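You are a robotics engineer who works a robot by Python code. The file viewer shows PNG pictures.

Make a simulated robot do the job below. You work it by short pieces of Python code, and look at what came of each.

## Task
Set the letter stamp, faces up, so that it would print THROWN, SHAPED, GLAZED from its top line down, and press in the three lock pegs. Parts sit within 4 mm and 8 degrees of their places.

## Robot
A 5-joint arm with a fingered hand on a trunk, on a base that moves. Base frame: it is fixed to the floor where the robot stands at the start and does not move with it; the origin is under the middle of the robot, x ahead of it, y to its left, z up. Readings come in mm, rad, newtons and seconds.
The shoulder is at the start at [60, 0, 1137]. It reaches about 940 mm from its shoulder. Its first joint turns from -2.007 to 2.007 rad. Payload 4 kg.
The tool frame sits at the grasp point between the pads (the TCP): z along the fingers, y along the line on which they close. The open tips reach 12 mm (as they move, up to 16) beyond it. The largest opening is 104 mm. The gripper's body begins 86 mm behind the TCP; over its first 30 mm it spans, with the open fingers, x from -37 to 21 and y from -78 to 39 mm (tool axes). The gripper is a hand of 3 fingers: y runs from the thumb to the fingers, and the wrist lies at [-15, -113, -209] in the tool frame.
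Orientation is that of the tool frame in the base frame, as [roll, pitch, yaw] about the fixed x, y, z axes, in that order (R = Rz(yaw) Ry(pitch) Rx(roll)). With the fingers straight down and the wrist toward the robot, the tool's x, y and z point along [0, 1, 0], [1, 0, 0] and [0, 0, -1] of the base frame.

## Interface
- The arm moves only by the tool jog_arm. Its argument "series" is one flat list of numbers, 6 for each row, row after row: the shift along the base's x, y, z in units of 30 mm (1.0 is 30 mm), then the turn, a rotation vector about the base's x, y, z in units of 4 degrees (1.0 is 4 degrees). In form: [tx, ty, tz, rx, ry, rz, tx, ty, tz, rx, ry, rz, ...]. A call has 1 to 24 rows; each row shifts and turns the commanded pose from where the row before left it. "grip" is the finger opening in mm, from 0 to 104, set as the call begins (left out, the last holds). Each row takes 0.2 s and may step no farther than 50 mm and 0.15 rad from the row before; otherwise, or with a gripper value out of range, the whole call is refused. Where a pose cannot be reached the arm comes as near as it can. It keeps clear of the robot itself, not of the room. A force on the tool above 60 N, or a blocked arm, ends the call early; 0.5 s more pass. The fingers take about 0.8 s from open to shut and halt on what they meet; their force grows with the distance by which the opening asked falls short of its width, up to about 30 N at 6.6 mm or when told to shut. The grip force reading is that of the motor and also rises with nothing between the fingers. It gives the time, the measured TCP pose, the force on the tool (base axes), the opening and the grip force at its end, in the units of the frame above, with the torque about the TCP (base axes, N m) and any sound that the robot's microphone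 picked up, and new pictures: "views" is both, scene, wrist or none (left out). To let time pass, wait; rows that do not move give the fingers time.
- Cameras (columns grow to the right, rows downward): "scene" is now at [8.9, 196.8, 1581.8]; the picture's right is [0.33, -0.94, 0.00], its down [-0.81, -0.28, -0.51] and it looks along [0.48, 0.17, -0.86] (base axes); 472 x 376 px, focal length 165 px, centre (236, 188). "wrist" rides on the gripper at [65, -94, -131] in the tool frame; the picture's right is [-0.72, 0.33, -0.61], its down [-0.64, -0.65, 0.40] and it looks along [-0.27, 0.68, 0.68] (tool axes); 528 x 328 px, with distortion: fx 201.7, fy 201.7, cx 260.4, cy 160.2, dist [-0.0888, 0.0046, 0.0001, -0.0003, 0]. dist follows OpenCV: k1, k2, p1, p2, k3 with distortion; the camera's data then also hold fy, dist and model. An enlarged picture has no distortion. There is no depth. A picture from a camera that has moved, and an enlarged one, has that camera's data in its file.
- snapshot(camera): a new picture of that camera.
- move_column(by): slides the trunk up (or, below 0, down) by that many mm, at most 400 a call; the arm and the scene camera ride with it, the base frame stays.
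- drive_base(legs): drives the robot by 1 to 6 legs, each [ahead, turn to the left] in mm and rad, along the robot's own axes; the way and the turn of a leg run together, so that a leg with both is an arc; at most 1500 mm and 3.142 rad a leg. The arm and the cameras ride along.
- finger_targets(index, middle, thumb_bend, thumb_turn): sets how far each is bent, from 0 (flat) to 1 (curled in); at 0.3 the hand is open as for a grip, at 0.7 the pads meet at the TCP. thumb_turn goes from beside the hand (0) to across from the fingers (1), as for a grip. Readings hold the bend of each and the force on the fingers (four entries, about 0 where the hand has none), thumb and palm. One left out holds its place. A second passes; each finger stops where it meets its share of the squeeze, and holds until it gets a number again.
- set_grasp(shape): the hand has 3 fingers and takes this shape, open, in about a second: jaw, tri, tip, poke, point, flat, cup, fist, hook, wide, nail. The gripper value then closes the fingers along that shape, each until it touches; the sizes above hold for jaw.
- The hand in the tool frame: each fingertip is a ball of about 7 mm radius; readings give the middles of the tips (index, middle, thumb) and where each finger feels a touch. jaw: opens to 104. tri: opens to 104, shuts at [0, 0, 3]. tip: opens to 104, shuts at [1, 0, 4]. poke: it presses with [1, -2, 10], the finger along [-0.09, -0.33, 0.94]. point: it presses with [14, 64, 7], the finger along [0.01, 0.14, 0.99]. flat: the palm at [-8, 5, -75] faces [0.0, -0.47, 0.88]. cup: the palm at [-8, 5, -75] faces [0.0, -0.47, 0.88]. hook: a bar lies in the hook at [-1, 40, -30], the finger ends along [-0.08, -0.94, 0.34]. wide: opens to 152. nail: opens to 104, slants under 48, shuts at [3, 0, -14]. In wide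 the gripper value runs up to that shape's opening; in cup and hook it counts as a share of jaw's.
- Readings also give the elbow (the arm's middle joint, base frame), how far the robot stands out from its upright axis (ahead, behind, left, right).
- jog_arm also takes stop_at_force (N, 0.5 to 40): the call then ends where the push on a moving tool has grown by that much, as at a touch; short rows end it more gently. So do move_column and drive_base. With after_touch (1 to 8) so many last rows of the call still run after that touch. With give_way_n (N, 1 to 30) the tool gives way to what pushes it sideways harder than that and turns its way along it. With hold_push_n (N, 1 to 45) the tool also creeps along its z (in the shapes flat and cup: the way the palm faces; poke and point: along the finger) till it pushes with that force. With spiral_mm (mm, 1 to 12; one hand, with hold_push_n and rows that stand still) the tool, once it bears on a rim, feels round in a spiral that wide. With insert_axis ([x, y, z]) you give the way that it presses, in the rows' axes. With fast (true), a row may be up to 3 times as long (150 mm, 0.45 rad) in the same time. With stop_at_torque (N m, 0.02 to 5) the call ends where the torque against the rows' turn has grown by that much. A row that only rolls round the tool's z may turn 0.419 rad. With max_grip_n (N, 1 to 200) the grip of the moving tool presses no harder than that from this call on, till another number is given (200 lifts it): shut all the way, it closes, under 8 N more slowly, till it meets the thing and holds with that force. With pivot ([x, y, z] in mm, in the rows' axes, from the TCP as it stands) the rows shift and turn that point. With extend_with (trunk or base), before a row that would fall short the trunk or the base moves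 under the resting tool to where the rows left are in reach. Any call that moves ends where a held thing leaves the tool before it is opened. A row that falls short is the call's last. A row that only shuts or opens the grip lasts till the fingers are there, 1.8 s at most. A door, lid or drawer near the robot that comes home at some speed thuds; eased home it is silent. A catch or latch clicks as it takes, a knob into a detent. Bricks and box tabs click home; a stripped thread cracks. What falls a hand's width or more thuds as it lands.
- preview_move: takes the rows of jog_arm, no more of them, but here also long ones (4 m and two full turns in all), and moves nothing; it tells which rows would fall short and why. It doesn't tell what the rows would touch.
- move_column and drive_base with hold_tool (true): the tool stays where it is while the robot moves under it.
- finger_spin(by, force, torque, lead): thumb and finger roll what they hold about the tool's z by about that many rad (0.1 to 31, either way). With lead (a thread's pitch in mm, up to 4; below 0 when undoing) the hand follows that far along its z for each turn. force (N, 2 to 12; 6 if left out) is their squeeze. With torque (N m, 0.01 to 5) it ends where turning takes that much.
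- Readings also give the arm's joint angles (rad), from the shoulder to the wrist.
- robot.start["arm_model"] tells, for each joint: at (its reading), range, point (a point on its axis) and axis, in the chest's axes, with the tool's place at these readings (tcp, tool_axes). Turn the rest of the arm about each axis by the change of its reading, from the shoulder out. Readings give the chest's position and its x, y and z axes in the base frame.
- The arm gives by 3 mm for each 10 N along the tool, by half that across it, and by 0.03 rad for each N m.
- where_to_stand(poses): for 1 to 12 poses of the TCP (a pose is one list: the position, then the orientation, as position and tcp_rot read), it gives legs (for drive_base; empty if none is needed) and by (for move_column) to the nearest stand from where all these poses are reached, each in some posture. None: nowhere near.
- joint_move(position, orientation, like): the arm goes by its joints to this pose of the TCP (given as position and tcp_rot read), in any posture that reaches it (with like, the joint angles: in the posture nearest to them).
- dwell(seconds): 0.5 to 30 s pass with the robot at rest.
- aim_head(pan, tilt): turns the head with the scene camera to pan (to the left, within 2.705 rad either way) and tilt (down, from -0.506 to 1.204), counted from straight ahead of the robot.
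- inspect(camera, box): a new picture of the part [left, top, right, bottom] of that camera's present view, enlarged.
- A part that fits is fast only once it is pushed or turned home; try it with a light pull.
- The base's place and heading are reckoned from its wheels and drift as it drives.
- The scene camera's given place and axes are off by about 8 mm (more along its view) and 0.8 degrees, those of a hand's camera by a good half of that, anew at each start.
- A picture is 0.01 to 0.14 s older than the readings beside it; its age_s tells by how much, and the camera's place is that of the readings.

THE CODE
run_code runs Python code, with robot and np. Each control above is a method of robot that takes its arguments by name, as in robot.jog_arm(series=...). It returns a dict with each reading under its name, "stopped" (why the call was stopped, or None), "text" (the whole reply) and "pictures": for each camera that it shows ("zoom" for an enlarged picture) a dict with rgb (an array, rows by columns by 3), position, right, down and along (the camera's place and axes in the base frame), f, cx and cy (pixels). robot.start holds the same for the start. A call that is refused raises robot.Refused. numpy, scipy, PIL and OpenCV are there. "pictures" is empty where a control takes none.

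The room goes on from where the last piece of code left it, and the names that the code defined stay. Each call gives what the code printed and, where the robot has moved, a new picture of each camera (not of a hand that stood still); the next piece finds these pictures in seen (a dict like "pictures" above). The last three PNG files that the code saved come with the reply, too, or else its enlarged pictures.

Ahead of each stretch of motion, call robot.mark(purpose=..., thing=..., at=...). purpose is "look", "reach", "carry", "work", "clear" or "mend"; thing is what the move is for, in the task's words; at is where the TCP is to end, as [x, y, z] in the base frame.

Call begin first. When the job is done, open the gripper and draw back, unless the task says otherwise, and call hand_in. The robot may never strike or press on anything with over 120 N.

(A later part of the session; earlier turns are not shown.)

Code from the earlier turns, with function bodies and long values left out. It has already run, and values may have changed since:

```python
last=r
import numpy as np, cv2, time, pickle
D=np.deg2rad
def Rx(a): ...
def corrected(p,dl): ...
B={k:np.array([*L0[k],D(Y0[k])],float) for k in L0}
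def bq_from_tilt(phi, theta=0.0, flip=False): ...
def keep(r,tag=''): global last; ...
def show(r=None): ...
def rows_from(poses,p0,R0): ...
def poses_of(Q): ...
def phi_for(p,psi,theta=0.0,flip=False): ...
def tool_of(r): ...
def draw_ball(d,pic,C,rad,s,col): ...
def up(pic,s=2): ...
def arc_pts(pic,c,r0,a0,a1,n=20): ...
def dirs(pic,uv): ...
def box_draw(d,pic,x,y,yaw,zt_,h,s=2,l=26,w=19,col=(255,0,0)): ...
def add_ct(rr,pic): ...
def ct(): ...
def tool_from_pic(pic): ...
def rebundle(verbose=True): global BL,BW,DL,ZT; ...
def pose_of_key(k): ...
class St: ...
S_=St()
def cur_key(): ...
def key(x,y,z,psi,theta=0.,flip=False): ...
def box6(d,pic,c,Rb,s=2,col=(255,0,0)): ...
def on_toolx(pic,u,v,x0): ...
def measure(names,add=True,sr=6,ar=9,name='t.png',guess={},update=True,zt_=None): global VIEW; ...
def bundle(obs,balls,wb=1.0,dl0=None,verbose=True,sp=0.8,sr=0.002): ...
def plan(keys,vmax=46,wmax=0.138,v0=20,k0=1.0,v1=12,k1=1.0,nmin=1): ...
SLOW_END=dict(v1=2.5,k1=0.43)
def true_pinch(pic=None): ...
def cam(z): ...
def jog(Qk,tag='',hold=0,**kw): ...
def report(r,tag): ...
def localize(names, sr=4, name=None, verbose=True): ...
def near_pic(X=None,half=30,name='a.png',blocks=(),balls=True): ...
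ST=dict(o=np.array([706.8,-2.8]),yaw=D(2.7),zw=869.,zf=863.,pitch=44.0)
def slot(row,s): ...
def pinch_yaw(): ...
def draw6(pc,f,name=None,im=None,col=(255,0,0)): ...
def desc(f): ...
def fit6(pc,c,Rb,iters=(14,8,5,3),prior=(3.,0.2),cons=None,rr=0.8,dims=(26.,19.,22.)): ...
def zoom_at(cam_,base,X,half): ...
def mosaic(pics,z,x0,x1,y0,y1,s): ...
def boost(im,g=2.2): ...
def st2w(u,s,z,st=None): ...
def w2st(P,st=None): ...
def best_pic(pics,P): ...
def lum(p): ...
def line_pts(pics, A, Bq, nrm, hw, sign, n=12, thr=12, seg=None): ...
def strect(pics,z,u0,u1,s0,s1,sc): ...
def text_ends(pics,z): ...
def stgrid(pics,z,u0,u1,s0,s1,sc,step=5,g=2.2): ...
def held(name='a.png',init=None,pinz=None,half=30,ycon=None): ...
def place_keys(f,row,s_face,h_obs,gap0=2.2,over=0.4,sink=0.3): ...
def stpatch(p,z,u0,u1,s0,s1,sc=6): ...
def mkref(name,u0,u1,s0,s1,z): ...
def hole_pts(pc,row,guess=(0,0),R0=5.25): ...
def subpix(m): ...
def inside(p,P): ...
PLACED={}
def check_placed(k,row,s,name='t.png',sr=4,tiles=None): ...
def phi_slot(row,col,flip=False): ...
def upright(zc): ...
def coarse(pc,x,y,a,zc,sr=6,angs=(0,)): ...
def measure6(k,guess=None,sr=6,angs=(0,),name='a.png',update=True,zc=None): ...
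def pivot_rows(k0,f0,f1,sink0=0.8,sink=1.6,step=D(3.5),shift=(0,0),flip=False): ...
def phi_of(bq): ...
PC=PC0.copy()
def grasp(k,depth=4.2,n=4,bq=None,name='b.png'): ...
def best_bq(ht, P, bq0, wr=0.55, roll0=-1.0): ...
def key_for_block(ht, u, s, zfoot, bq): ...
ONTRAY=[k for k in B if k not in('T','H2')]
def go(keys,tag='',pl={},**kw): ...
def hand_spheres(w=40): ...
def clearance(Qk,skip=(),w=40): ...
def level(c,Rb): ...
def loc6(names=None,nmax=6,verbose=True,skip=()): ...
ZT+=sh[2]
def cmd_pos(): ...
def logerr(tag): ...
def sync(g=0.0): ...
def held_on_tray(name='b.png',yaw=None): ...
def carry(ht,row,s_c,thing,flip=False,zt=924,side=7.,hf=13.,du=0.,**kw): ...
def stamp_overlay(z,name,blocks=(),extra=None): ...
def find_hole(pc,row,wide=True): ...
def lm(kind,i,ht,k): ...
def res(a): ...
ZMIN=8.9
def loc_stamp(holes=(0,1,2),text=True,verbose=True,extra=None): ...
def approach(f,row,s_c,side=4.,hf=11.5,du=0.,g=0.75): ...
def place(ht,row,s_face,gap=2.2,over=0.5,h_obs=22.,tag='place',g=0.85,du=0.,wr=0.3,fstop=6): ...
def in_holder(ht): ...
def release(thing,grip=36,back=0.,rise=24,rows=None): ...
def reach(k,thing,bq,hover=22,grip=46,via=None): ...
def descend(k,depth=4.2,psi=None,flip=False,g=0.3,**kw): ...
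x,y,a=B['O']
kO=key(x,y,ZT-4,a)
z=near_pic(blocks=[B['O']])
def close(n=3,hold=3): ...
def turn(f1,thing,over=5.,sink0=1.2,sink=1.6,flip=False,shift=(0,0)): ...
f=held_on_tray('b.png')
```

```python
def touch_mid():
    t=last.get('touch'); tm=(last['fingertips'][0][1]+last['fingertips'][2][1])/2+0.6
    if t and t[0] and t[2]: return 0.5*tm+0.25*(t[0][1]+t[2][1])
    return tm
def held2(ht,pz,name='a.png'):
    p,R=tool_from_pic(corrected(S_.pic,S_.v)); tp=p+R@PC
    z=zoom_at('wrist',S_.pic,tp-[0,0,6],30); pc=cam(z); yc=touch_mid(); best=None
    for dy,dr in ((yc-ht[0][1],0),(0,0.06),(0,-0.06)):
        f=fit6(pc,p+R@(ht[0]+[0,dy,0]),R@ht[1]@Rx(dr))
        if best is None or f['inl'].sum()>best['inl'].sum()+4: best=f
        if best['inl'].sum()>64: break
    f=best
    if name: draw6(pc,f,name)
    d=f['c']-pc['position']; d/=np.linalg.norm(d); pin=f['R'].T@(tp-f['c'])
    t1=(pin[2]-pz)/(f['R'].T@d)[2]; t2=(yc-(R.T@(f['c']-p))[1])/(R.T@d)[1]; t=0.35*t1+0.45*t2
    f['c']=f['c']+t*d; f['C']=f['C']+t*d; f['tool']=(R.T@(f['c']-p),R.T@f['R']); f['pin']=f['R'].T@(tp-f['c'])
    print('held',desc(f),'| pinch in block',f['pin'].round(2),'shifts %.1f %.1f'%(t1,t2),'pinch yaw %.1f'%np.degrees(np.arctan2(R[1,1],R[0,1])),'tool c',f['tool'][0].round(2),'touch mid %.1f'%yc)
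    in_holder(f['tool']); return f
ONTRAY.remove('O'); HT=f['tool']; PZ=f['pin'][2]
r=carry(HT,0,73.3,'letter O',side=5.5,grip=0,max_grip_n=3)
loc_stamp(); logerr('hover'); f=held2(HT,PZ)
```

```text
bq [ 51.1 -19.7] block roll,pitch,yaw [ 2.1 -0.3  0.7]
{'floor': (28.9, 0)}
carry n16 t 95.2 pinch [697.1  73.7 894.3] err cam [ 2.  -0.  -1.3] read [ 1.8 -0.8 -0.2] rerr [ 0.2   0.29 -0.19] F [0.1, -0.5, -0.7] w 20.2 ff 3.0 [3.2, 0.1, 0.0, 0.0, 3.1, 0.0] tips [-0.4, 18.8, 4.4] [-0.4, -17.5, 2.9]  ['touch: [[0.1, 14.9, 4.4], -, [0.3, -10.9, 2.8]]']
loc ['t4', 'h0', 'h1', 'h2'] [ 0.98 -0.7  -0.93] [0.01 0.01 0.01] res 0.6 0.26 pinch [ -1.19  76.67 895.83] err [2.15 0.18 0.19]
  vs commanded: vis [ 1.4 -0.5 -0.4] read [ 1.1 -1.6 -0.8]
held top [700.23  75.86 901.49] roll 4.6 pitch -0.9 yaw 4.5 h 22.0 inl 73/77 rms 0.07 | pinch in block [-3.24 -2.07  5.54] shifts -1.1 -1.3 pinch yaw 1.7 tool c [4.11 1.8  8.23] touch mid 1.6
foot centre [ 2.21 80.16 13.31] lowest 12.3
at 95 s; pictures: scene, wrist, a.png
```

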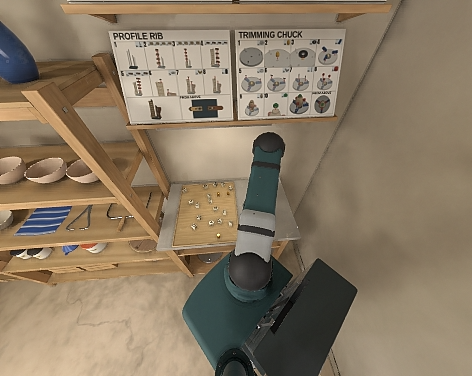

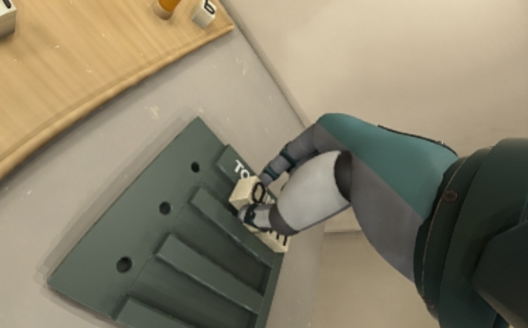

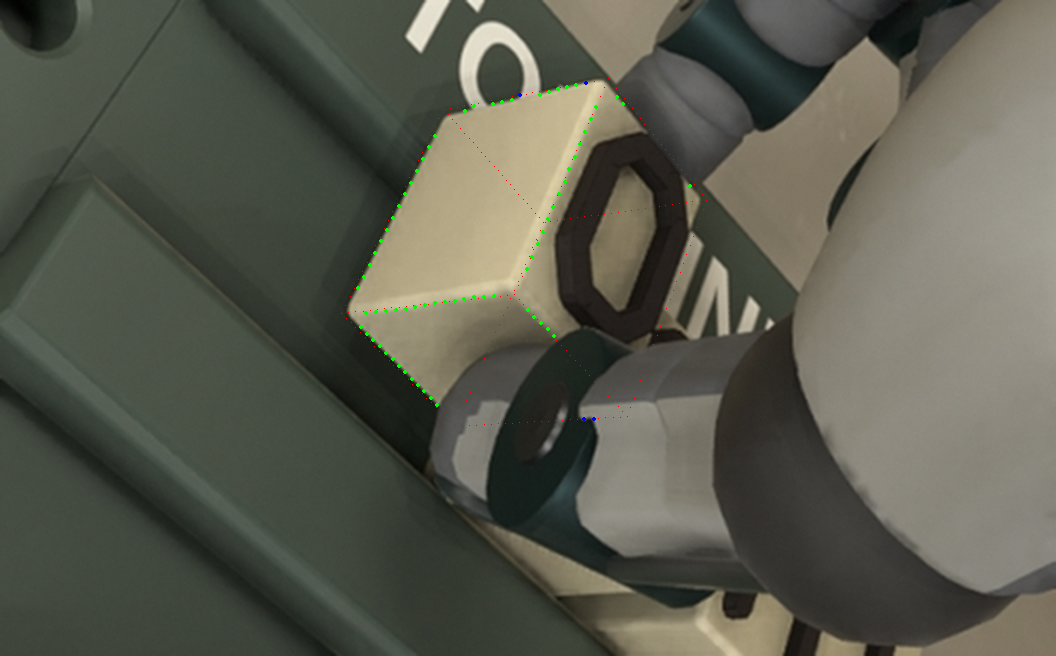

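```python
def place(ht,row,s_face,push=0.,gap=2.2,over=0.3,h_obs=22.,tag='place',g=0.7,du=0.,wr=0.3,fstop=7):
    u=-ST['pitch']*row+du; sync(g); k0=cur_key()
    bq,an=best_bq(ht,k0[:3],S_.bq,wr=wr); print('block roll,pitch,yaw',an.round(1))
    lean=max(np.tan(D(an[0]))*h_obs,0)*0.6
    sc=s_face+9.5+lean
    def KB(ds,h): return key_for_block(ht,u,sc+ds,ST['zf']+abs(np.sin(D(an[0])))*7+h,bq)
    kf=KB(0,0); p,R=pose_of_key(kf); tz=[(p+R@np.array(last['fingertips'][i]))[2] for i in(0,2)]; zmin=ST['zw']+ZMIN
    lift=max(zmin-tz[0],zmin-0.5-tz[1],-0.2); print('foot above floor at the end %.1f'%lift)
    h0=k0[2]-kf[2]; top=max(lift,1.0); h1=min(h0-0.5,11.5); g0=gap+push
    Qk=[KB(g0+0.5,(h0+h1)/2),KB(g0+0.3,h1-0.5),KB(g0,8.5),KB(g0,6.3),KB(g0-0.3,max(4,top+1.5))]
    n=max(int(np.ceil((g0+over)/2.8)),2)
    Qk+=[KB(g0-(g0+over)*(i+1)/n,top+0.4*(i==0)) for i in range(n)]+[KB(-over*0.3,lift)]
    return jog(Qk,tag,hold=1,stop_at_force=fstop)
r=place(f['tool'],0,57.1,push=6.5)
loc_stamp(); logerr('placed'); f=held2(f['tool'],PZ)
```

```text
block roll,pitch,yaw [ 5.7 -0.2  0.4]
foot above floor at the end 0.7
place n11 t 97.6 pinch [694.7  61.8 885.7] err cam [-1.1  0.4  1.8] read [-1.7  0.2  0.2] rerr [-0.12  0.11  0.17] F [0.7, 1.1, 0.4] w 20.1 ff 2.5 [3.9, 0.0, 0.0, 0.0, 3.2, 0.0] tips [-0.5, 20.1, 3.4] [-0.1, -16.1, 3.3]  ['touch: [[0.1, 16.2, 4.0], -, [0.1, -9.9, 2.8]]']
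loc ['t3', 't4', 'h0', 'h1', 'h2'] [-0.69 -0.1   0.07] [-0.04 -0.02  0.05] res 0.8 0.44 pinch [ -4.6   65.07 885.06] err [-1.25  0.89  1.17]
  vs commanded: vis [-0.1  0.4  1.3] read [-0.5 -0.2  0.4]
held top [698.68  64.17 890.36] roll 4.4 pitch 1.0 yaw 2.3 h 22.0 inl 66/66 rms 0.07 | pinch in block [-4.24 -2.16  5.77] shifts -0.6 0.2 pinch yaw -0.6 tool c [4.22 2.7  8.55] touch mid 2.9
foot centre [-0.6  68.45  2.17] lowest 1.2
at 98 s; pictures: scene, wrist, a.png
```

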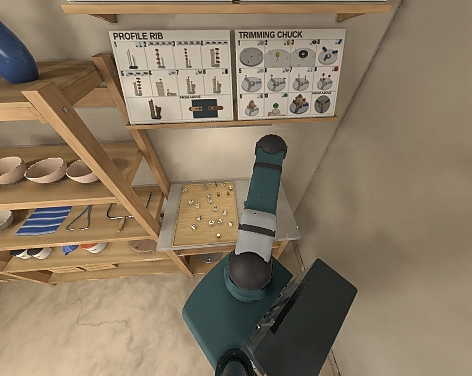

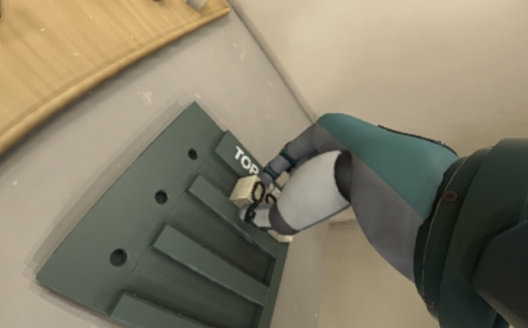

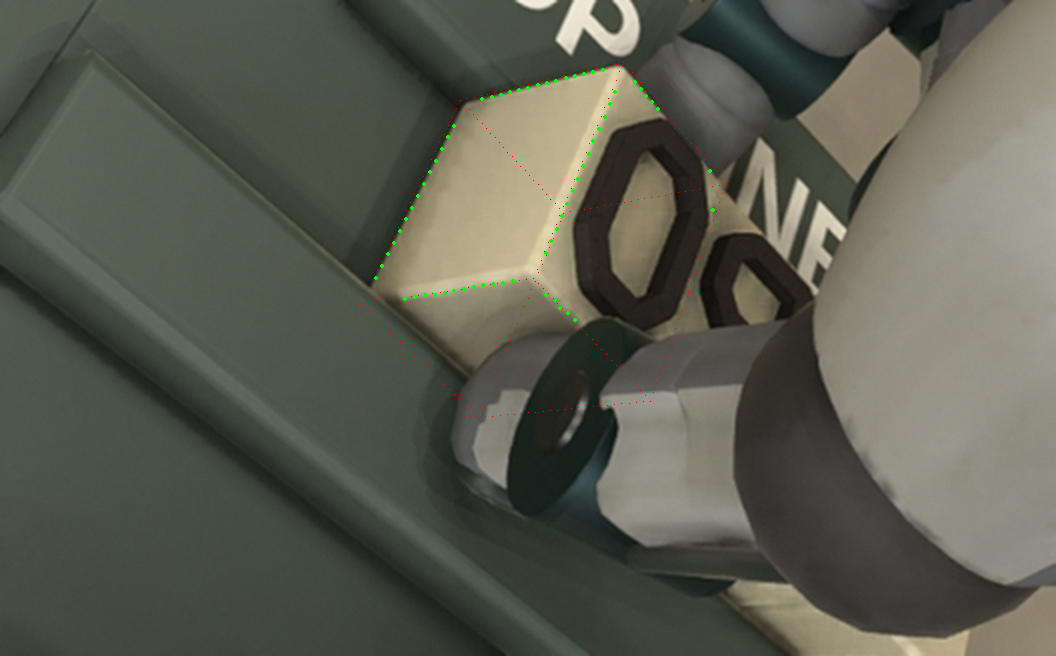

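```python
r=release('letter O')
loc_stamp(); PLACED['O']=check_placed('O',0,67.5,'c.png')
x,y,a=B['S']; kS=key(x,y,ZT-4,a); print(np.degrees(phi_of(kS[3:])),clearance(pivot_rows(kS,phi_of(kS[3:]),D(25)),skip=['S'],w=24))
r=reach('S','letter S',kS[3:],hover=16,grip=31)
loc6(); logerr('hover S'); f=measure6('S',name='b.png'); g=measure6('W',name=None)
z=near_pic(blocks=[B['S'],B['W']],half=40)
```

```text
release n5 t 99.6 pinch [694.6  63.4 909.3] err cam [ 0.1 -0.5  1.6] read [-0.  -0.3  2.8] rerr [-0.03  0.06 -0.14] F [-0.6, -0.7, -1.1] w 35.0 ff 0.1 [0.1, 0.0, 0.0, 0.1, 0.1, 0.1] tips [-0.8, 26.1, 4.5] [-0.2, -25.9, 3.8]  []
loc ['t3', 't4', 'h0', 'h1', 'h2'] [ 0.13 -0.41 -0.57] [ 0.   -0.02  0.01] res 0.9 0.43 pinch [ -4.38  66.67 909.85] err [0.02 0.02 2.1 ]
O u -0.21 s 67.40 free z -1.4 roll -0.5 pitch 1.6 yaw -2.7 95
-0.4720924279447848 {'floor': (7.8, 0), 'W': (-0.7, 1)}
{'floor': (29.1, 0), 'W': (7.0, 0), 'S': (8.3, 4)}
to S n11 t 102.1 pinch [743.  382.  895.8] err cam [ 1.   0.2 -0.2] read [ 0.6  0.5 -1.1] rerr [-0.02  0.29 -0.18] F [-0.1, 0.0, 0.7] w 33.5 ff 0.0 [0.0, 0.1, 0.1, 0.1, 0.0, 0.0] tips [0.0, 22.4, 3.9] [-0.1, -23.2, 2.6]  []
loc ['C', 'A1', 'H1'] [-0.71  0.46  0.32] [-0.08 -0.02 -0.02] res [0.7 0.7 0.5] err [ 0.45  0.09 -1.17]
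  vs commanded: vis [ 0.4  0.7 -0.5] read [ 0.6  1.1 -0.4]
S [742.05 381.78] yaw 18.0 moved [ 0.1 -0. ] turned 0.4 inl 91/93 rms 0.11
W [785.37 394.17] yaw -157.7 moved [0.2 0.1] turned -0.5 inl 68/68 rms 0.13
at 102 s; pictures: scene, wrist, c.png, b.png, a.png
```

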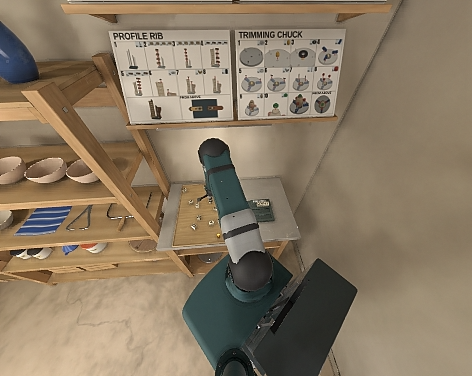

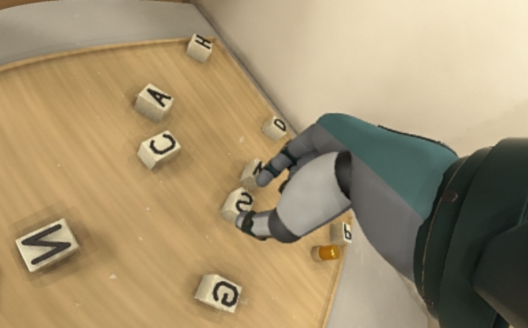

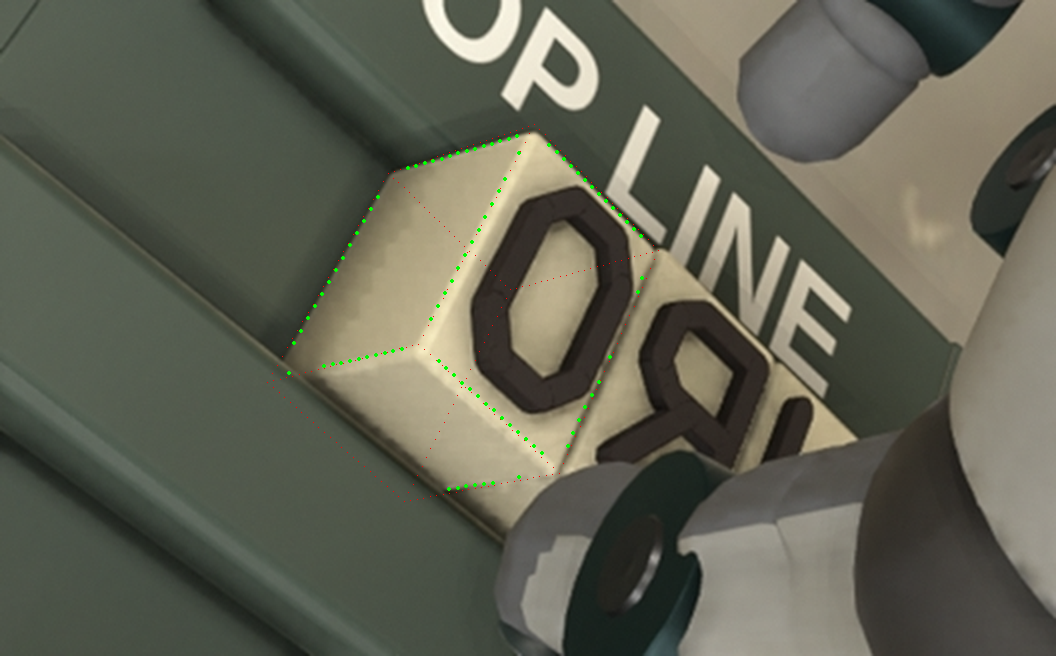

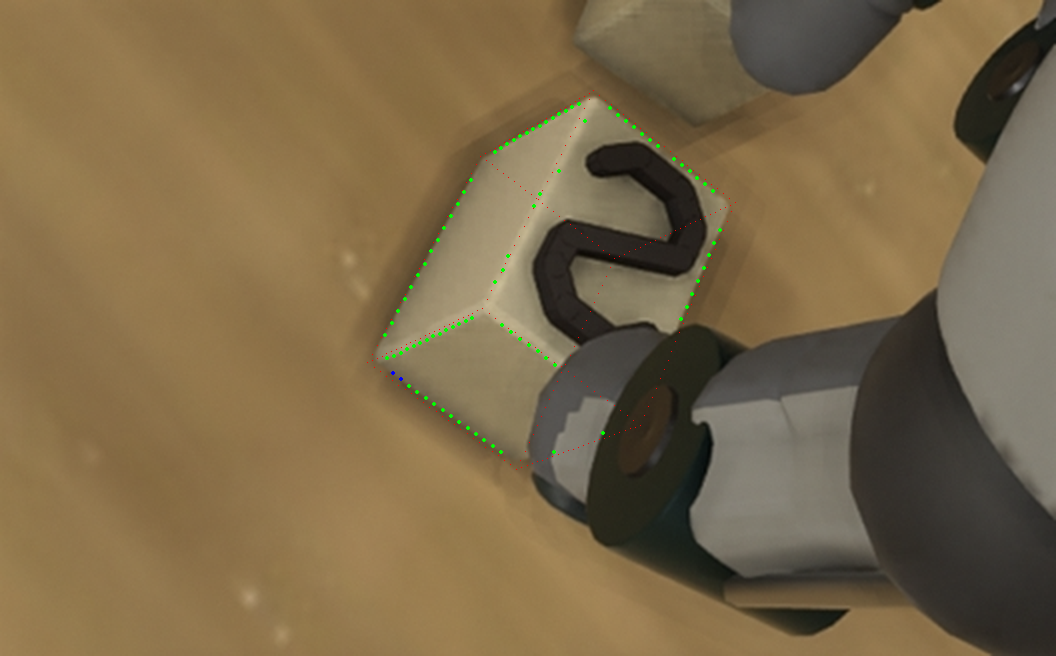

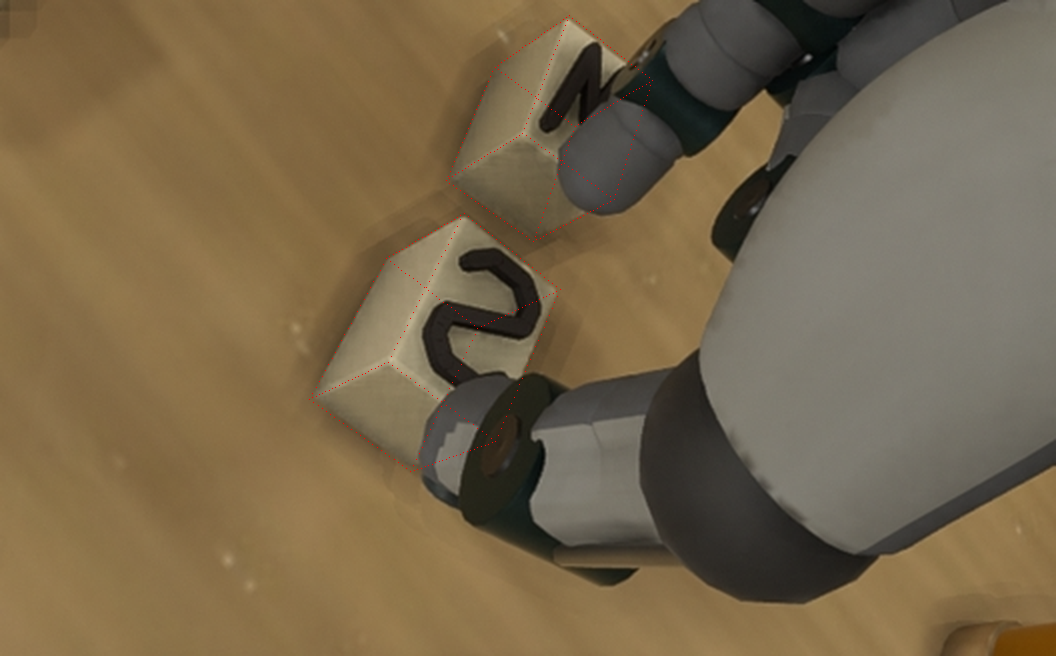

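```python
x,y,a=B['S']; sync(0.6); e=np.array([np.cos(a),np.sin(a)])
kk=key(x-1.6*e[0],y-1.6*e[1],ZT-3.8,a)
k0=cur_key(); Qk=[kk+[0,0,h,0,0] for h in(14.5,10,6.5,3.5,1.3,0)]
r=jog(Qk,'down',stop_at_force=3)
loc6(skip=['S','W']); logerr('down S'); z=near_pic(blocks=[B['S'],B['W']],half=36)
```

```text
down n6 t 103.8 pinch [740.5 382.1 878.2] err cam [-0.   0.8  2. ] read [-1.1  1.6  0.2] rerr [ 0.06  0.22 -0.23] F [0.5, -0.5, 0.3] w 33.5 ff 0.1 [0.1, 0.1, 0.0, 0.1, 0.0, 0.1] tips [0.0, 22.4, 3.9] [-0.1, -23.2, 2.6]  []
loc ['C', 'A1', 'H1'] [-0.93  0.12 -0.05] [-0.05 -0.03 -0.01] res [0.6 0.9 0.5] err [-0.77  1.16  1.33]
  vs commanded: vis [-0.6  1.3  1.2] read [-0.9  1.8  0.1]
at 104 s; pictures: scene, wrist, a.png
```

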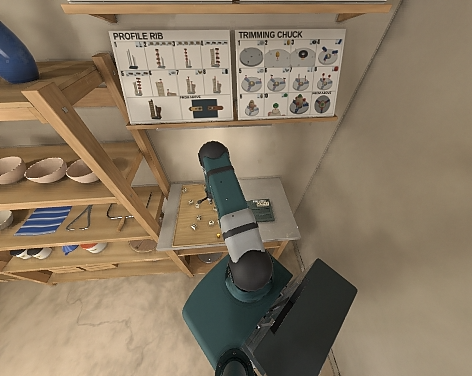

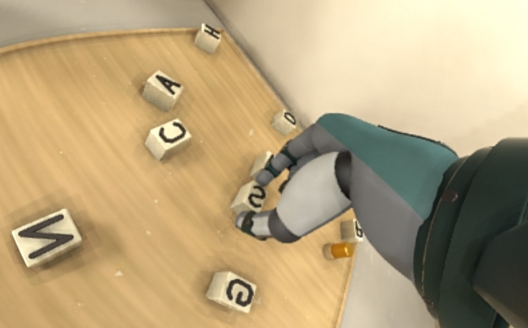

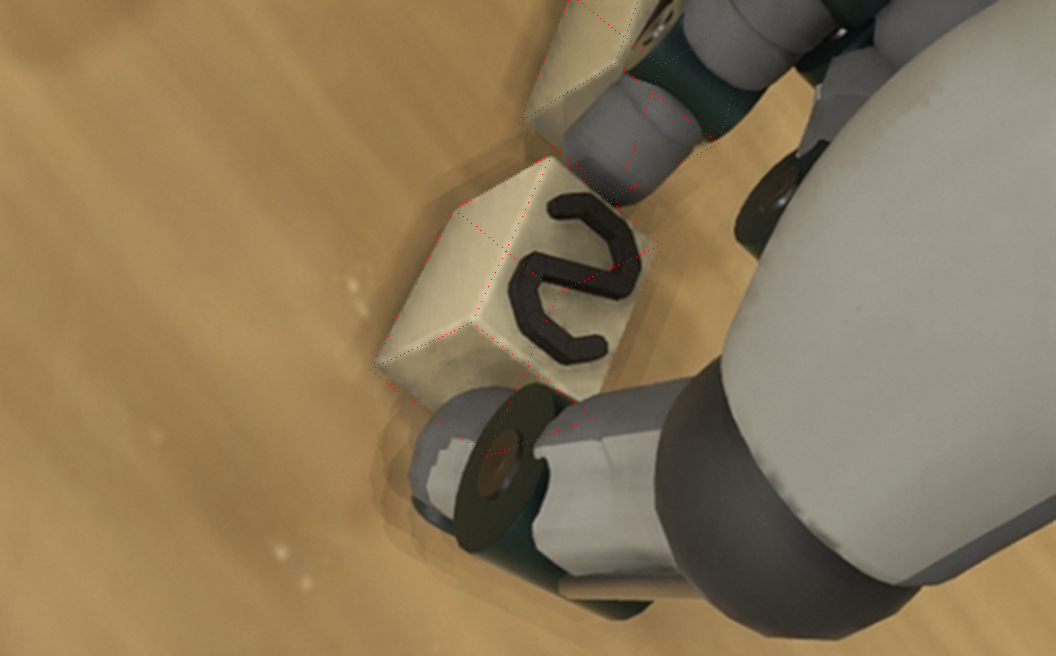

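```python
sync(0.8); kk=np.r_[x-1.0*e[0],y-1.0*e[1],ZT-3.8,S_.bq]
r=jog([kk],'close',hold=2,grip=0,max_grip_n=3)
r=turn(phi_slot(1,0)-D(1.0),'letter S',shift=tuple(-1.5*e))
loc6(skip=['S']); f=held_on_tray('b.png')
```

```text
close n3 t 104.9 pinch [739.7 381.6 877.2] err cam [-1.4  0.1  1. ] read [ 0.8 -0.   0.7] rerr [ 0.04  0.29 -0.24] F [-0.1, 0.6, 0.4] w 25.5 ff 3.4 [2.5, 0.0, 0.1, 0.0, 2.7, 0.1] tips [0.0, 18.4, 4.2] [-0.4, -19.3, 1.9]  ['mean force: [-0.04, 0.1, 0.29]', 'touch: [[0.3, 13.3, 3.6], -, [0.5, -13.2, 2.1]]']
pivot n9 t 107.1 pinch [741.2 379.1 873.6] err cam [ 1.5 -0.5  0. ] read [ 0.5  0.3 -0.5] rerr [ 0.14  0.13 -0.23] F [0.8, -0.4, 1.0] w 21.6 ff 0.5 [0.9, 0.0, 0.1, 0.0, 1.1, 0.1] tips [-0.1, 18.8, 4.2] [-0.2, -19.8, 2.5]  ['touch: [[-0.3, 12.8, 3.6], -, [-0.7, -13.0, 3.4]]']
loc ['N', 'G', 'C', 'A1', 'P', 'H1'] [-1.36 -0.69 -0.85] [-0.02  0.03 -0.21] res [0.3 0.4 0.4 0.7 1.6 0.6] err [ 0.16  0.15 -0.33]
on tray top [741.37 379.92 880.23] roll 1.4 pitch -0.3 yaw 43.1 h 22.0 inl 73/73 rms 0.07 | pinch in block [-1.29  0.75  4.06] shifts -1.7 -1.8 pinch yaw 43.9 tool c [ 1.12 -0.09  7.66] tips mid y -0.5
at 107 s; pictures: scene, wrist, b.png
```

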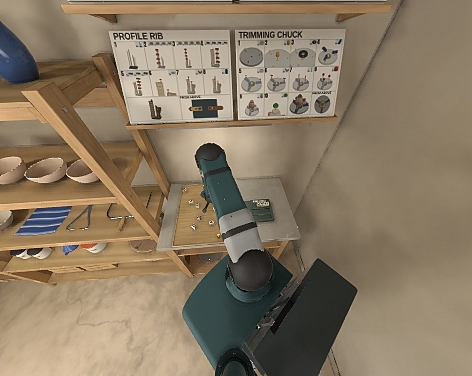

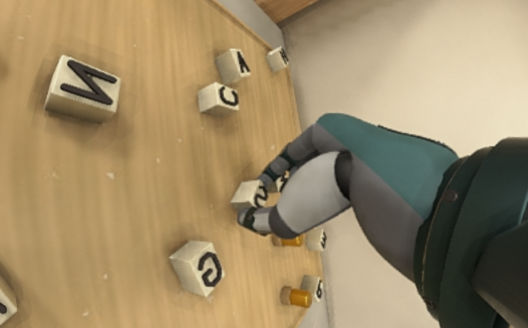

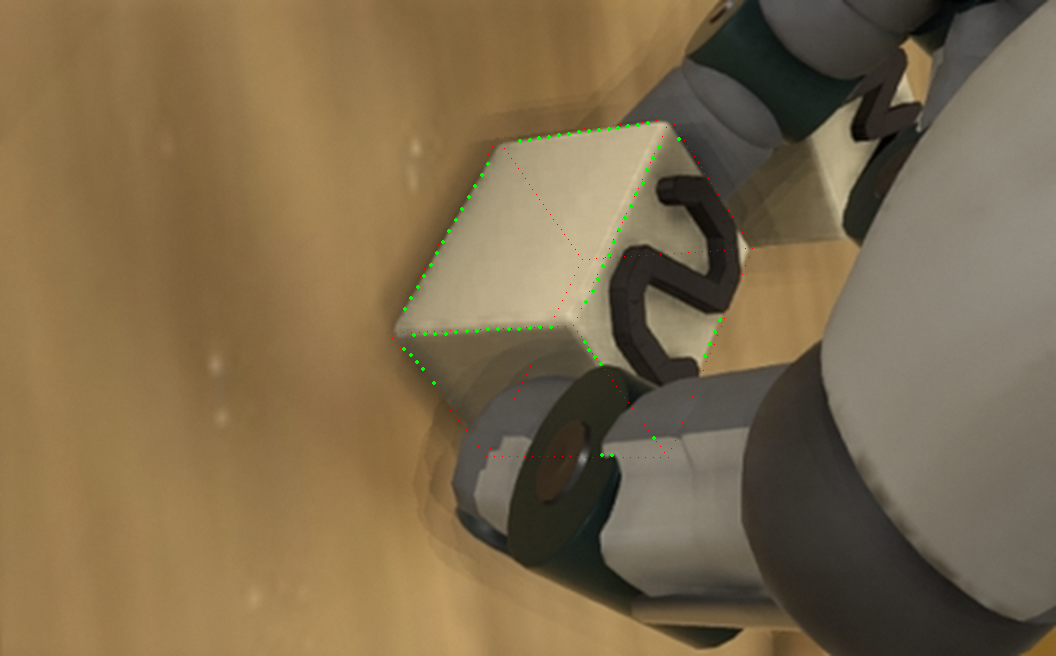

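```python
_clear=clearance
def clearance(Qk,skip=(),w=40):
    worst=_clear(Qk,skip,w)
    for k in Qk:
        p,R=pose_of_key(k)
        for i,(c,rad) in enumerate(hand_spheres(w)):
            X=w2st(p+R@np.array(c,float))
            for n,(u,s,a) in PLACED.items():
                d=np.linalg.norm(np.maximum(np.abs(X-[u,s,ST['zf']+11])-[13,9.5,11],0))-rad
                if d<8: worst['@'+n]=min(worst.get('@'+n,(99,0)),(round(float(d),1),i))
    return worst
PLACED.update(T=(0,9.6,0),H2=(0,28.7,0),R=(0,47.9,0))
ONTRAY.remove('S'); HT=f['tool']; PZ=f['pin'][2]
r=carry(HT,1,9.5,'letter S',side=4.5,hf=13.5,grip=0,max_grip_n=3)
loc_stamp(); logerr('hover'); f=held2(HT,PZ)
z=zoom_at('wrist',S_.pic,st2w(-20,35,880),45); stamp_overlay(z,'b.png',list(PLACED.values()))
```

```text
bq [ 48.4 -32.9] block roll,pitch,yaw [-0.3 -0.1  0.2]
{'floor': (28.0, 0), '@T': (4.8, 0), '@H2': (5.5, 0)}
carry n14 t 110.3 pinch [655.8  10.5 894.8] err cam [-0.5  0.6  0. ] read [-0.4 -0.9  1. ] rerr [-0.07 -0.04 -0.01] F [0.2, -0.2, 0.5] w 20.2 ff 2.6 [2.9, 0.0, 0.1, 0.0, 2.9, 0.0] tips [1.8, 18.0, 3.8] [1.1, -20.1, 3.7]  ['touch: [[0.8, 13.3, 3.9], -, [0.2, -14.0, 2.5]]']
loc ['t4', 'h0', 'h1', 'h2'] [ 0.77  0.36 -0.25] [0.01 0.01 0.01] res 1.0 0.42 pinch [-46.02  14.94 895.57] err [-0.54  0.12  0.76]
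  vs commanded: vis [-0.2  0.5 -0.1] read [-0.  -0.4  0.1]
held top [656.15  10.43 901.81] roll -0.1 pitch -1.6 yaw 3.1 h 22.0 inl 76/76 rms 0.07 | pinch in block [-0.67 -0.4   4.78] shifts -2.5 -1.0 pinch yaw 4.6 tool c [ 2.46 -0.57  7.9 ] touch mid -0.4
foot centre [-44.9   15.32  13.56] lowest 13.2
at 110 s; pictures: scene, wrist, a.png, b.png
```

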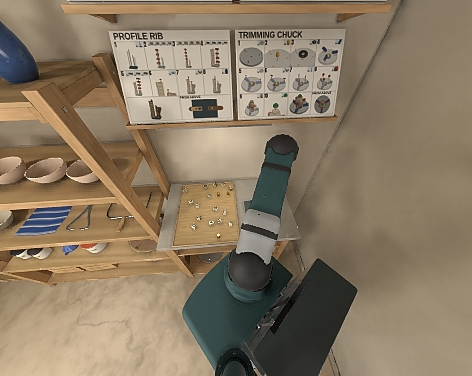

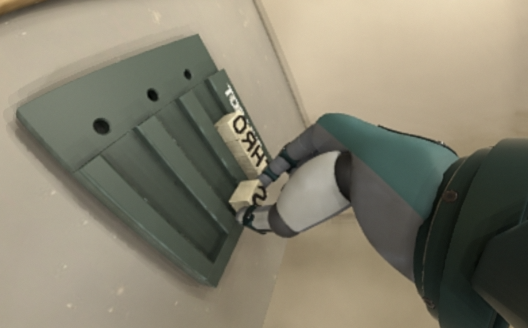

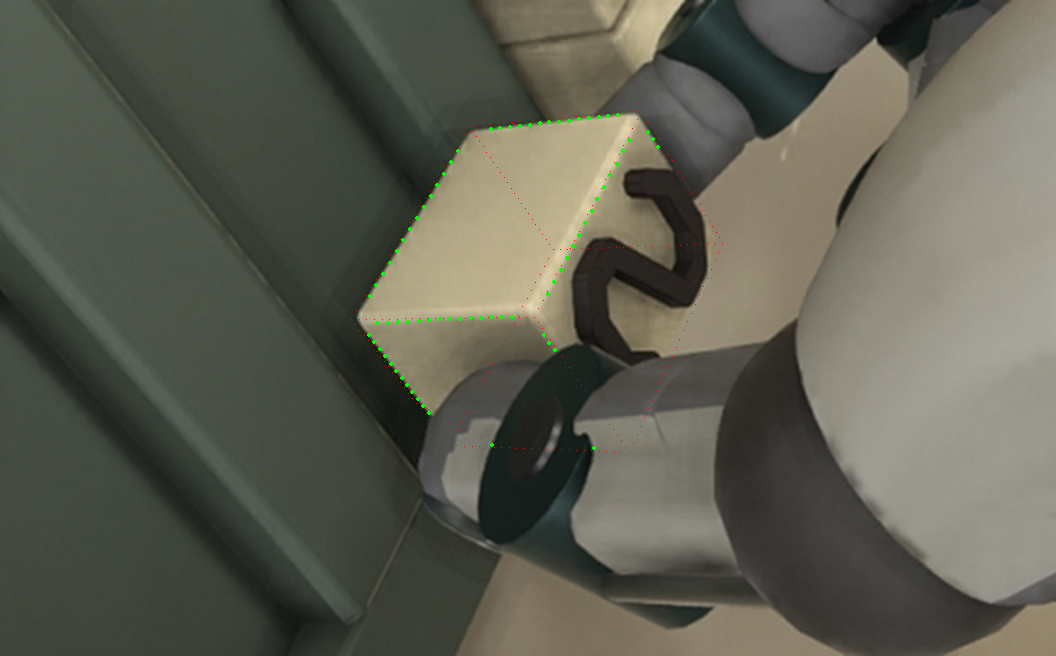

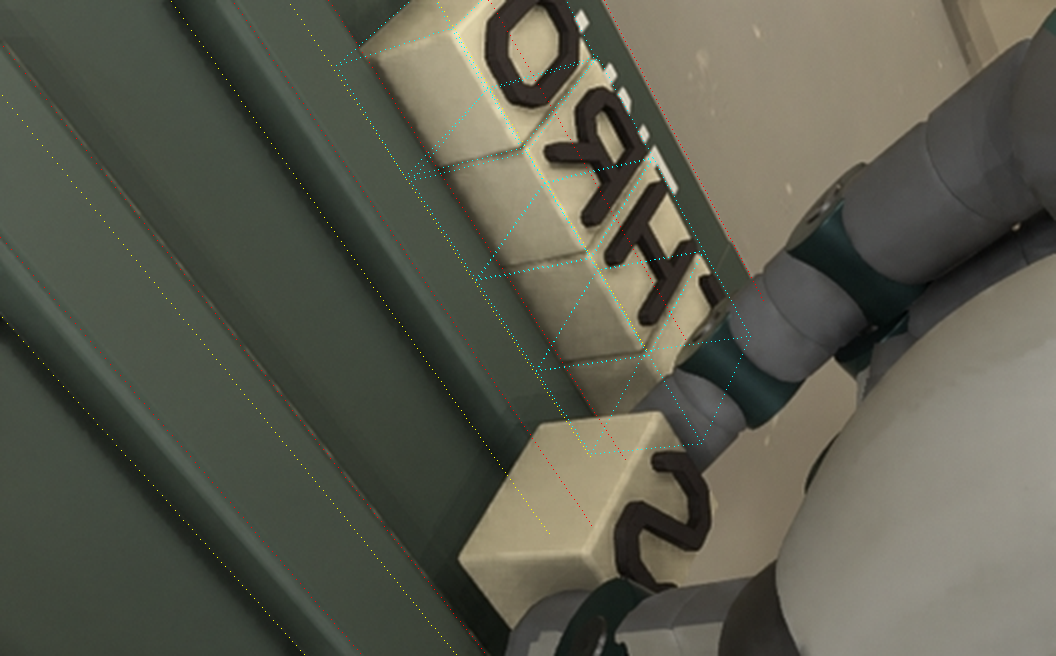

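```python
r=place(f['tool'],1,0.0,h_obs=7.,over=0.5)
loc_stamp(); logerr('placed'); f=held2(f['tool'],PZ)
```

```text
block roll,pitch,yaw [ 0.5 -0.1  0.1]
foot above floor at the end 2.1
place n9 t 112.2 pinch [657.8   4.4 883.7] err cam [ 0.6  0.4 -0.6] read [ 1.6  0.1 -0.1] rerr [ 0.07 -0.05 -0.09] F [0.0, 1.4, 0.7] w 20.3 ff 2.8 [3.4, 0.0, 0.0, 0.0, 3.8, 0.0] tips [0.3, 17.2, 4.2] [0.1, -20.3, 3.0]  ['touch: [[1.0, 12.4, 5.6], -, [0.3, -14.2, 3.3]]']
loc ['t4', 'h0', 'h1', 'h2'] [-0.1   0.05 -0.84] [ 0.04  0.   -0.01] res 1.1 0.51 pinch [-44.79   9.7  884.05] err [ 0.05  0.85 -0.2 ]
  vs commanded: vis [-0.5  1.1  0.2] read [1.1 0.4 0.2]
held top [657.81   4.45 891.18] roll 3.7 pitch 1.6 yaw 3.2 h 22.0 inl 57/58 rms 0.03 | pinch in block [-0.41 -0.04  3.84] shifts 1.3 1.0 pinch yaw 4.1 tool c [ 2.   -0.98  7.08] touch mid -0.9
foot centre [-44.79  10.7    2.98] lowest 2.0
at 112 s; pictures: scene, wrist, a.png
```

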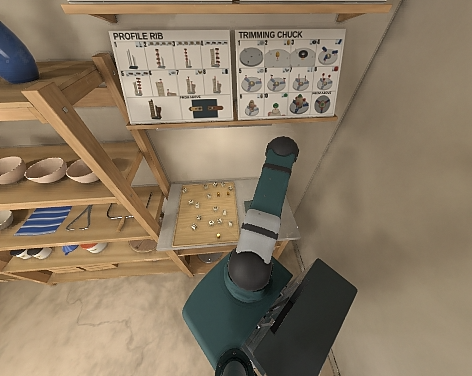

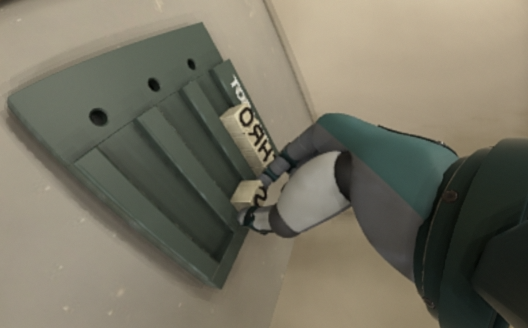

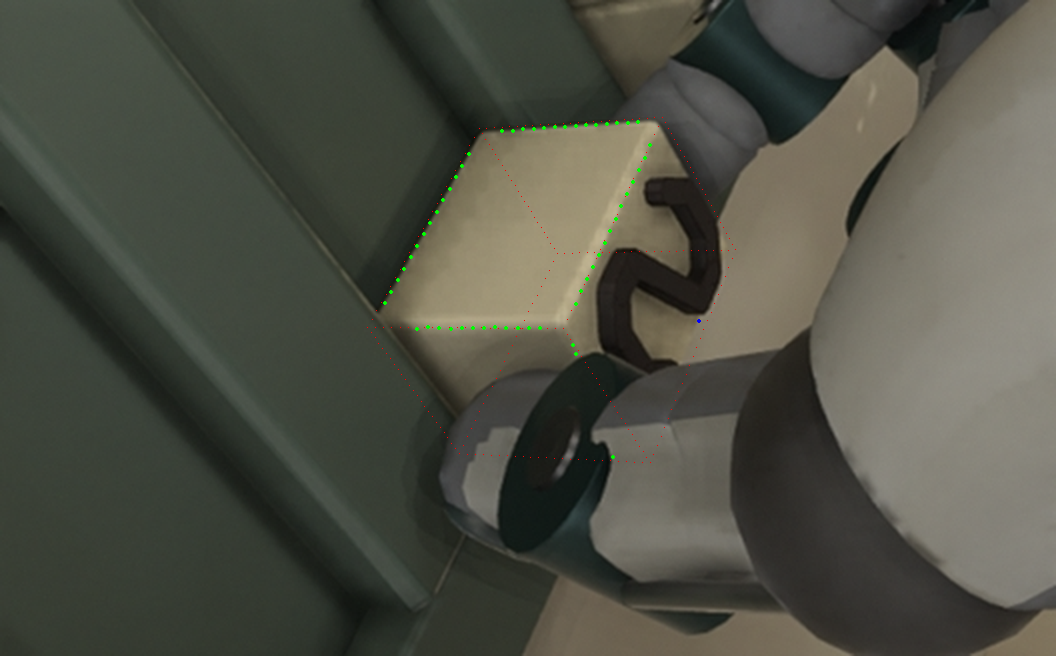

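```python
def release(thing,grip=36,back=0.,rise=24):
    sync(); k0=cur_key(); b=np.r_[(st2w(-back,0,0)-st2w(0,0,0)),0,0]
    robot.mark(purpose='clear',thing=thing,at=[k0[0],k0[1],k0[2]+rise])
    hs=[(0.5,.7,0),(1,3,0),(1,7,0),(1,14,0),(1,rise-2,1),(1,rise,2)] if grip<33 else [(1,.7,0),(1,4,0),(1,12,0),(1,rise-3,1),(1,rise,2)]
    return jog([k0+b*t+[0,y_,h,0,0] for t,h,y_ in hs],'release',grip=grip)
r=release('letter S',grip=29,back=0.3)
loc_stamp(); PLACED['S']=check_placed('S',1,10.5,'c.png')
z=zoom_at('wrist',S_.pic,st2w(-20,25,880),40); stamp_overlay(z,'b.png',[PLACED['T'],PLACED['H2']])
```

```text
release n6 t 114.5 pinch [657.4   4.6 908.7] err cam [ 0.  -1.1  0.8] read [ 0.  -1.   0.5] rerr [ 0.06 -0.1  -0.32] F [-0.6, -0.1, 0.1] w 26.7 ff 0.1 [0.1, 0.1, 0.1, 0.0, 0.0, 0.1] tips [-0.7, 22.3, 4.9] [0.5, -22.1, 2.6]  []
loc ['t4', 'h0', 'h1', 'h2'] [-0.92 -0.49 -0.42] [ 0.06 -0.03 -0.02] res 0.6 0.36 pinch [-44.81  10.58 908.16] err [-0.21  0.05  0.27]
S u 0.13 s 10.25 free z -1.1 roll 1.7 pitch 1.3 yaw 1.8 90
at 115 s; pictures: scene, wrist, c.png, b.png
```

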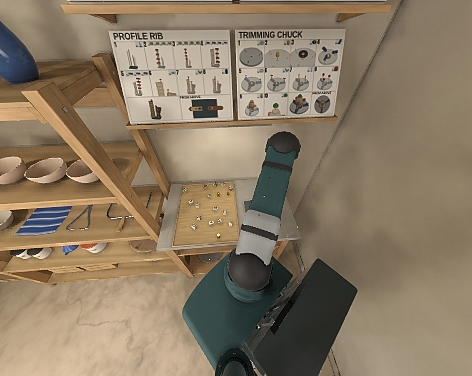

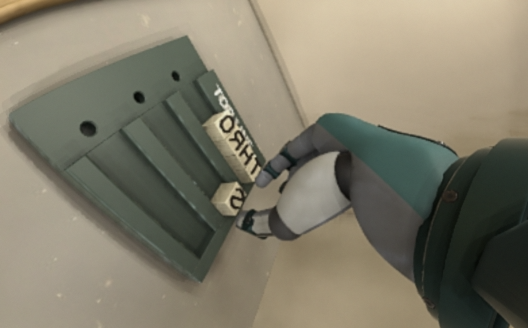

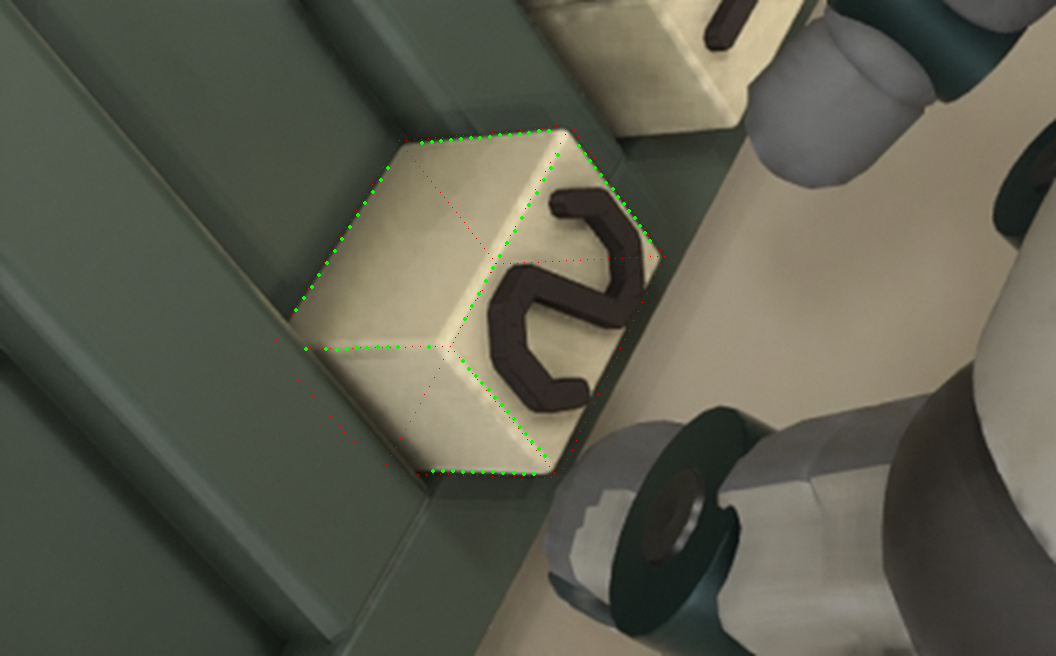

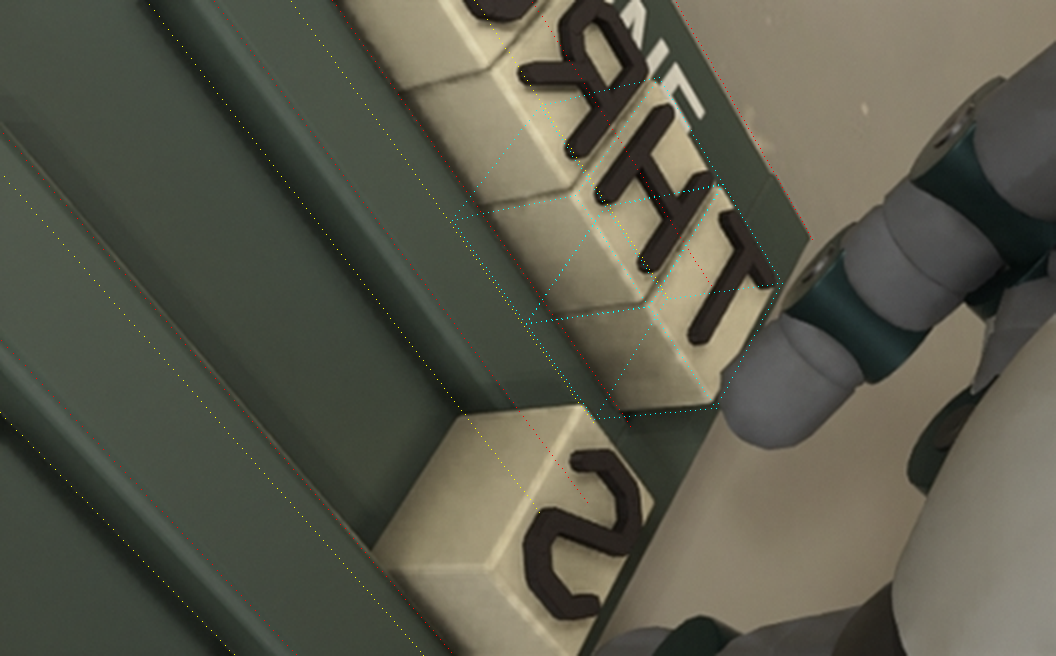

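```python
def fetch(k,thing,f1,flip=False,depth=3.6,over=5.,hover=20,grip=44):
    x,y,a=B[k]; kk=key(x,y,ZT-4,a,flip=flip); f0=phi_of(kk[3:])
    cl=clearance(pivot_rows(kk,f0,f1+np.sign(f1-f0)*D(over),flip=flip),skip=[k],w=26); cl2=clearance([kk],skip=[k],w=grip)
    print('phi %.1f -> %.1f'%(np.degrees(f0),np.degrees(f1)),cl,cl2); assert min(v[0] for v in list(cl.values())+list(cl2.values()))>1
    reach(k,thing,kk[3:],hover=hover,grip=grip)
    loc6(); f=measure6(k,name='c.png'); assert f['inl'].sum()>55 and np.linalg.norm(B[k][:2]-[x,y])<3
    descend(k,depth=depth,flip=flip); loc6(); near_pic(blocks=[B[k]])
def pinch_and_turn(k,thing,f1,flip=False,over=5.,sink0=1.0,depth=3.6,**kw):
    x,y,a=B[k]; e=true_pinch()-[x,y,ZT-depth]; print('off',e.round(1)); sync(); k0=cur_key()
    if np.abs(e).max()>1.2: k0[:3]-=0.7*e
    jog([k0],'close',hold=3,grip=0,max_grip_n=3)
    turn(f1,thing,over=over,flip=flip,sink0=sink0,**kw); loc6(skip=[k]); return held_on_tray('b.png')
fW=phi_slot(0,4,True)
fetch('W','letter W',fW)
f=pinch_and_turn('W','letter W',fW,over=3)
```

```text
phi 2.9 -> 11.7 {'floor': (8.0, 0)} {'floor': (9.1, 0)}
{'floor': (33.1, 0)}
to W n13 t 117.6 pinch [785.1 393.4 901.5] err cam [-0.3 -0.8  1.5] read [-1.2 -0.5  0.6] rerr [-0.13  0.1   0.  ] F [0.1, -0.3, 0.3] w 43.6 ff 0.0 [0.0, 0.0, 0.1, 0.1, 0.0, 0.0] tips [0.7, 28.6, 5.3] [-0.1, -29.8, 3.4]  []
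loc ['C', 'A1', 'H1', 'P'] [-0.43 -0.66  0.67] [-0.04 -0.01  0.02] res [0.9 0.4 0.5 1. ] err [ 0.11 -0.11  0.99]
W [785.67 394.22] yaw -158.5 moved [0.3 0. ] turned -0.8 inl 108/108 rms 0.11
down n4 t 118.7 pinch [784.9 394.4 873.6] err cam [-0.8  0.2 -2.8] read [-0.7  0.6 -1.8] rerr [-0.12 -0.06  0.18] F [-0.7, 0.1, 0.5] w 43.6 ff 0.1 [0.0, 0.0, 0.1, 0.0, 0.1, 0.0] tips [0.7, 28.6, 5.3] [-0.1, -29.8, 3.4]  []
loc ['C', 'A1', 'W', 'H1', 'P'] [ 0.63 -0.82 -0.36] [-0.06  0.07 -0.05] res [0.7 0.5 0.4 0.6 0.9] err [-0.38  0.3  -1.76]
off [-0.4  0.3 -1.8]
close n4 t 120.0 pinch [785.4 395.3 876.3] err cam [-0.6  1.3 -1.1] read [-0.2  0.9 -1.9] rerr [ 0.06 -0.01 -0.15] F [0.3, 0.3, 0.9] w 20.3 ff 2.5 [3.3, 0.0, 0.0, 0.0, 3.5, 0.0] tips [0.6, 16.9, 3.7] [0.0, -20.2, 2.8]  ['mean force: [-0.07, -0.06, -0.06]', 'touch: [[0.1, 11.2, 3.7], -, [0.4, -13.4, 3.5]]']
pivot n6 t 121.5 pinch [785.8 394.6 876. ] err cam [-0.2  0.4  0.9] read [-0.1  0.1 -0.1] rerr [-0.08 -0.08  0.02] F [-0.2, 0.7, 1.6] w 18.5 ff 0.9 [2.1, 0.0, 0.0, 0.0, 2.3, 0.0] tips [0.5, 17.9, 5.7] [-0.4, -19.8, 2.6]  ['touch: [[0.3, 11.5, 5.0], -, [0.1, -12.9, 3.2]]']
loc ['C', 'A1', 'H1', 'P'] [-0.14  0.56 -0.06] [-0.06  0.   -0.05] res [0.4 0.5 0.3 1. ] err [-0.45 -0.29  0.73]
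on tray top [786.52 393.82 880.14] roll 1.3 pitch 0.3 yaw 38.0 h 22.0 inl 70/70 rms 0.07 | pinch in block [-0.7   0.6   6.58] shifts -1.6 -1.3 pinch yaw 34.3 tool c [ 1.36 -0.7  10.13] tips mid y -1.0
at 122 s; pictures: scene, wrist, c.png, a.png, b.png
```

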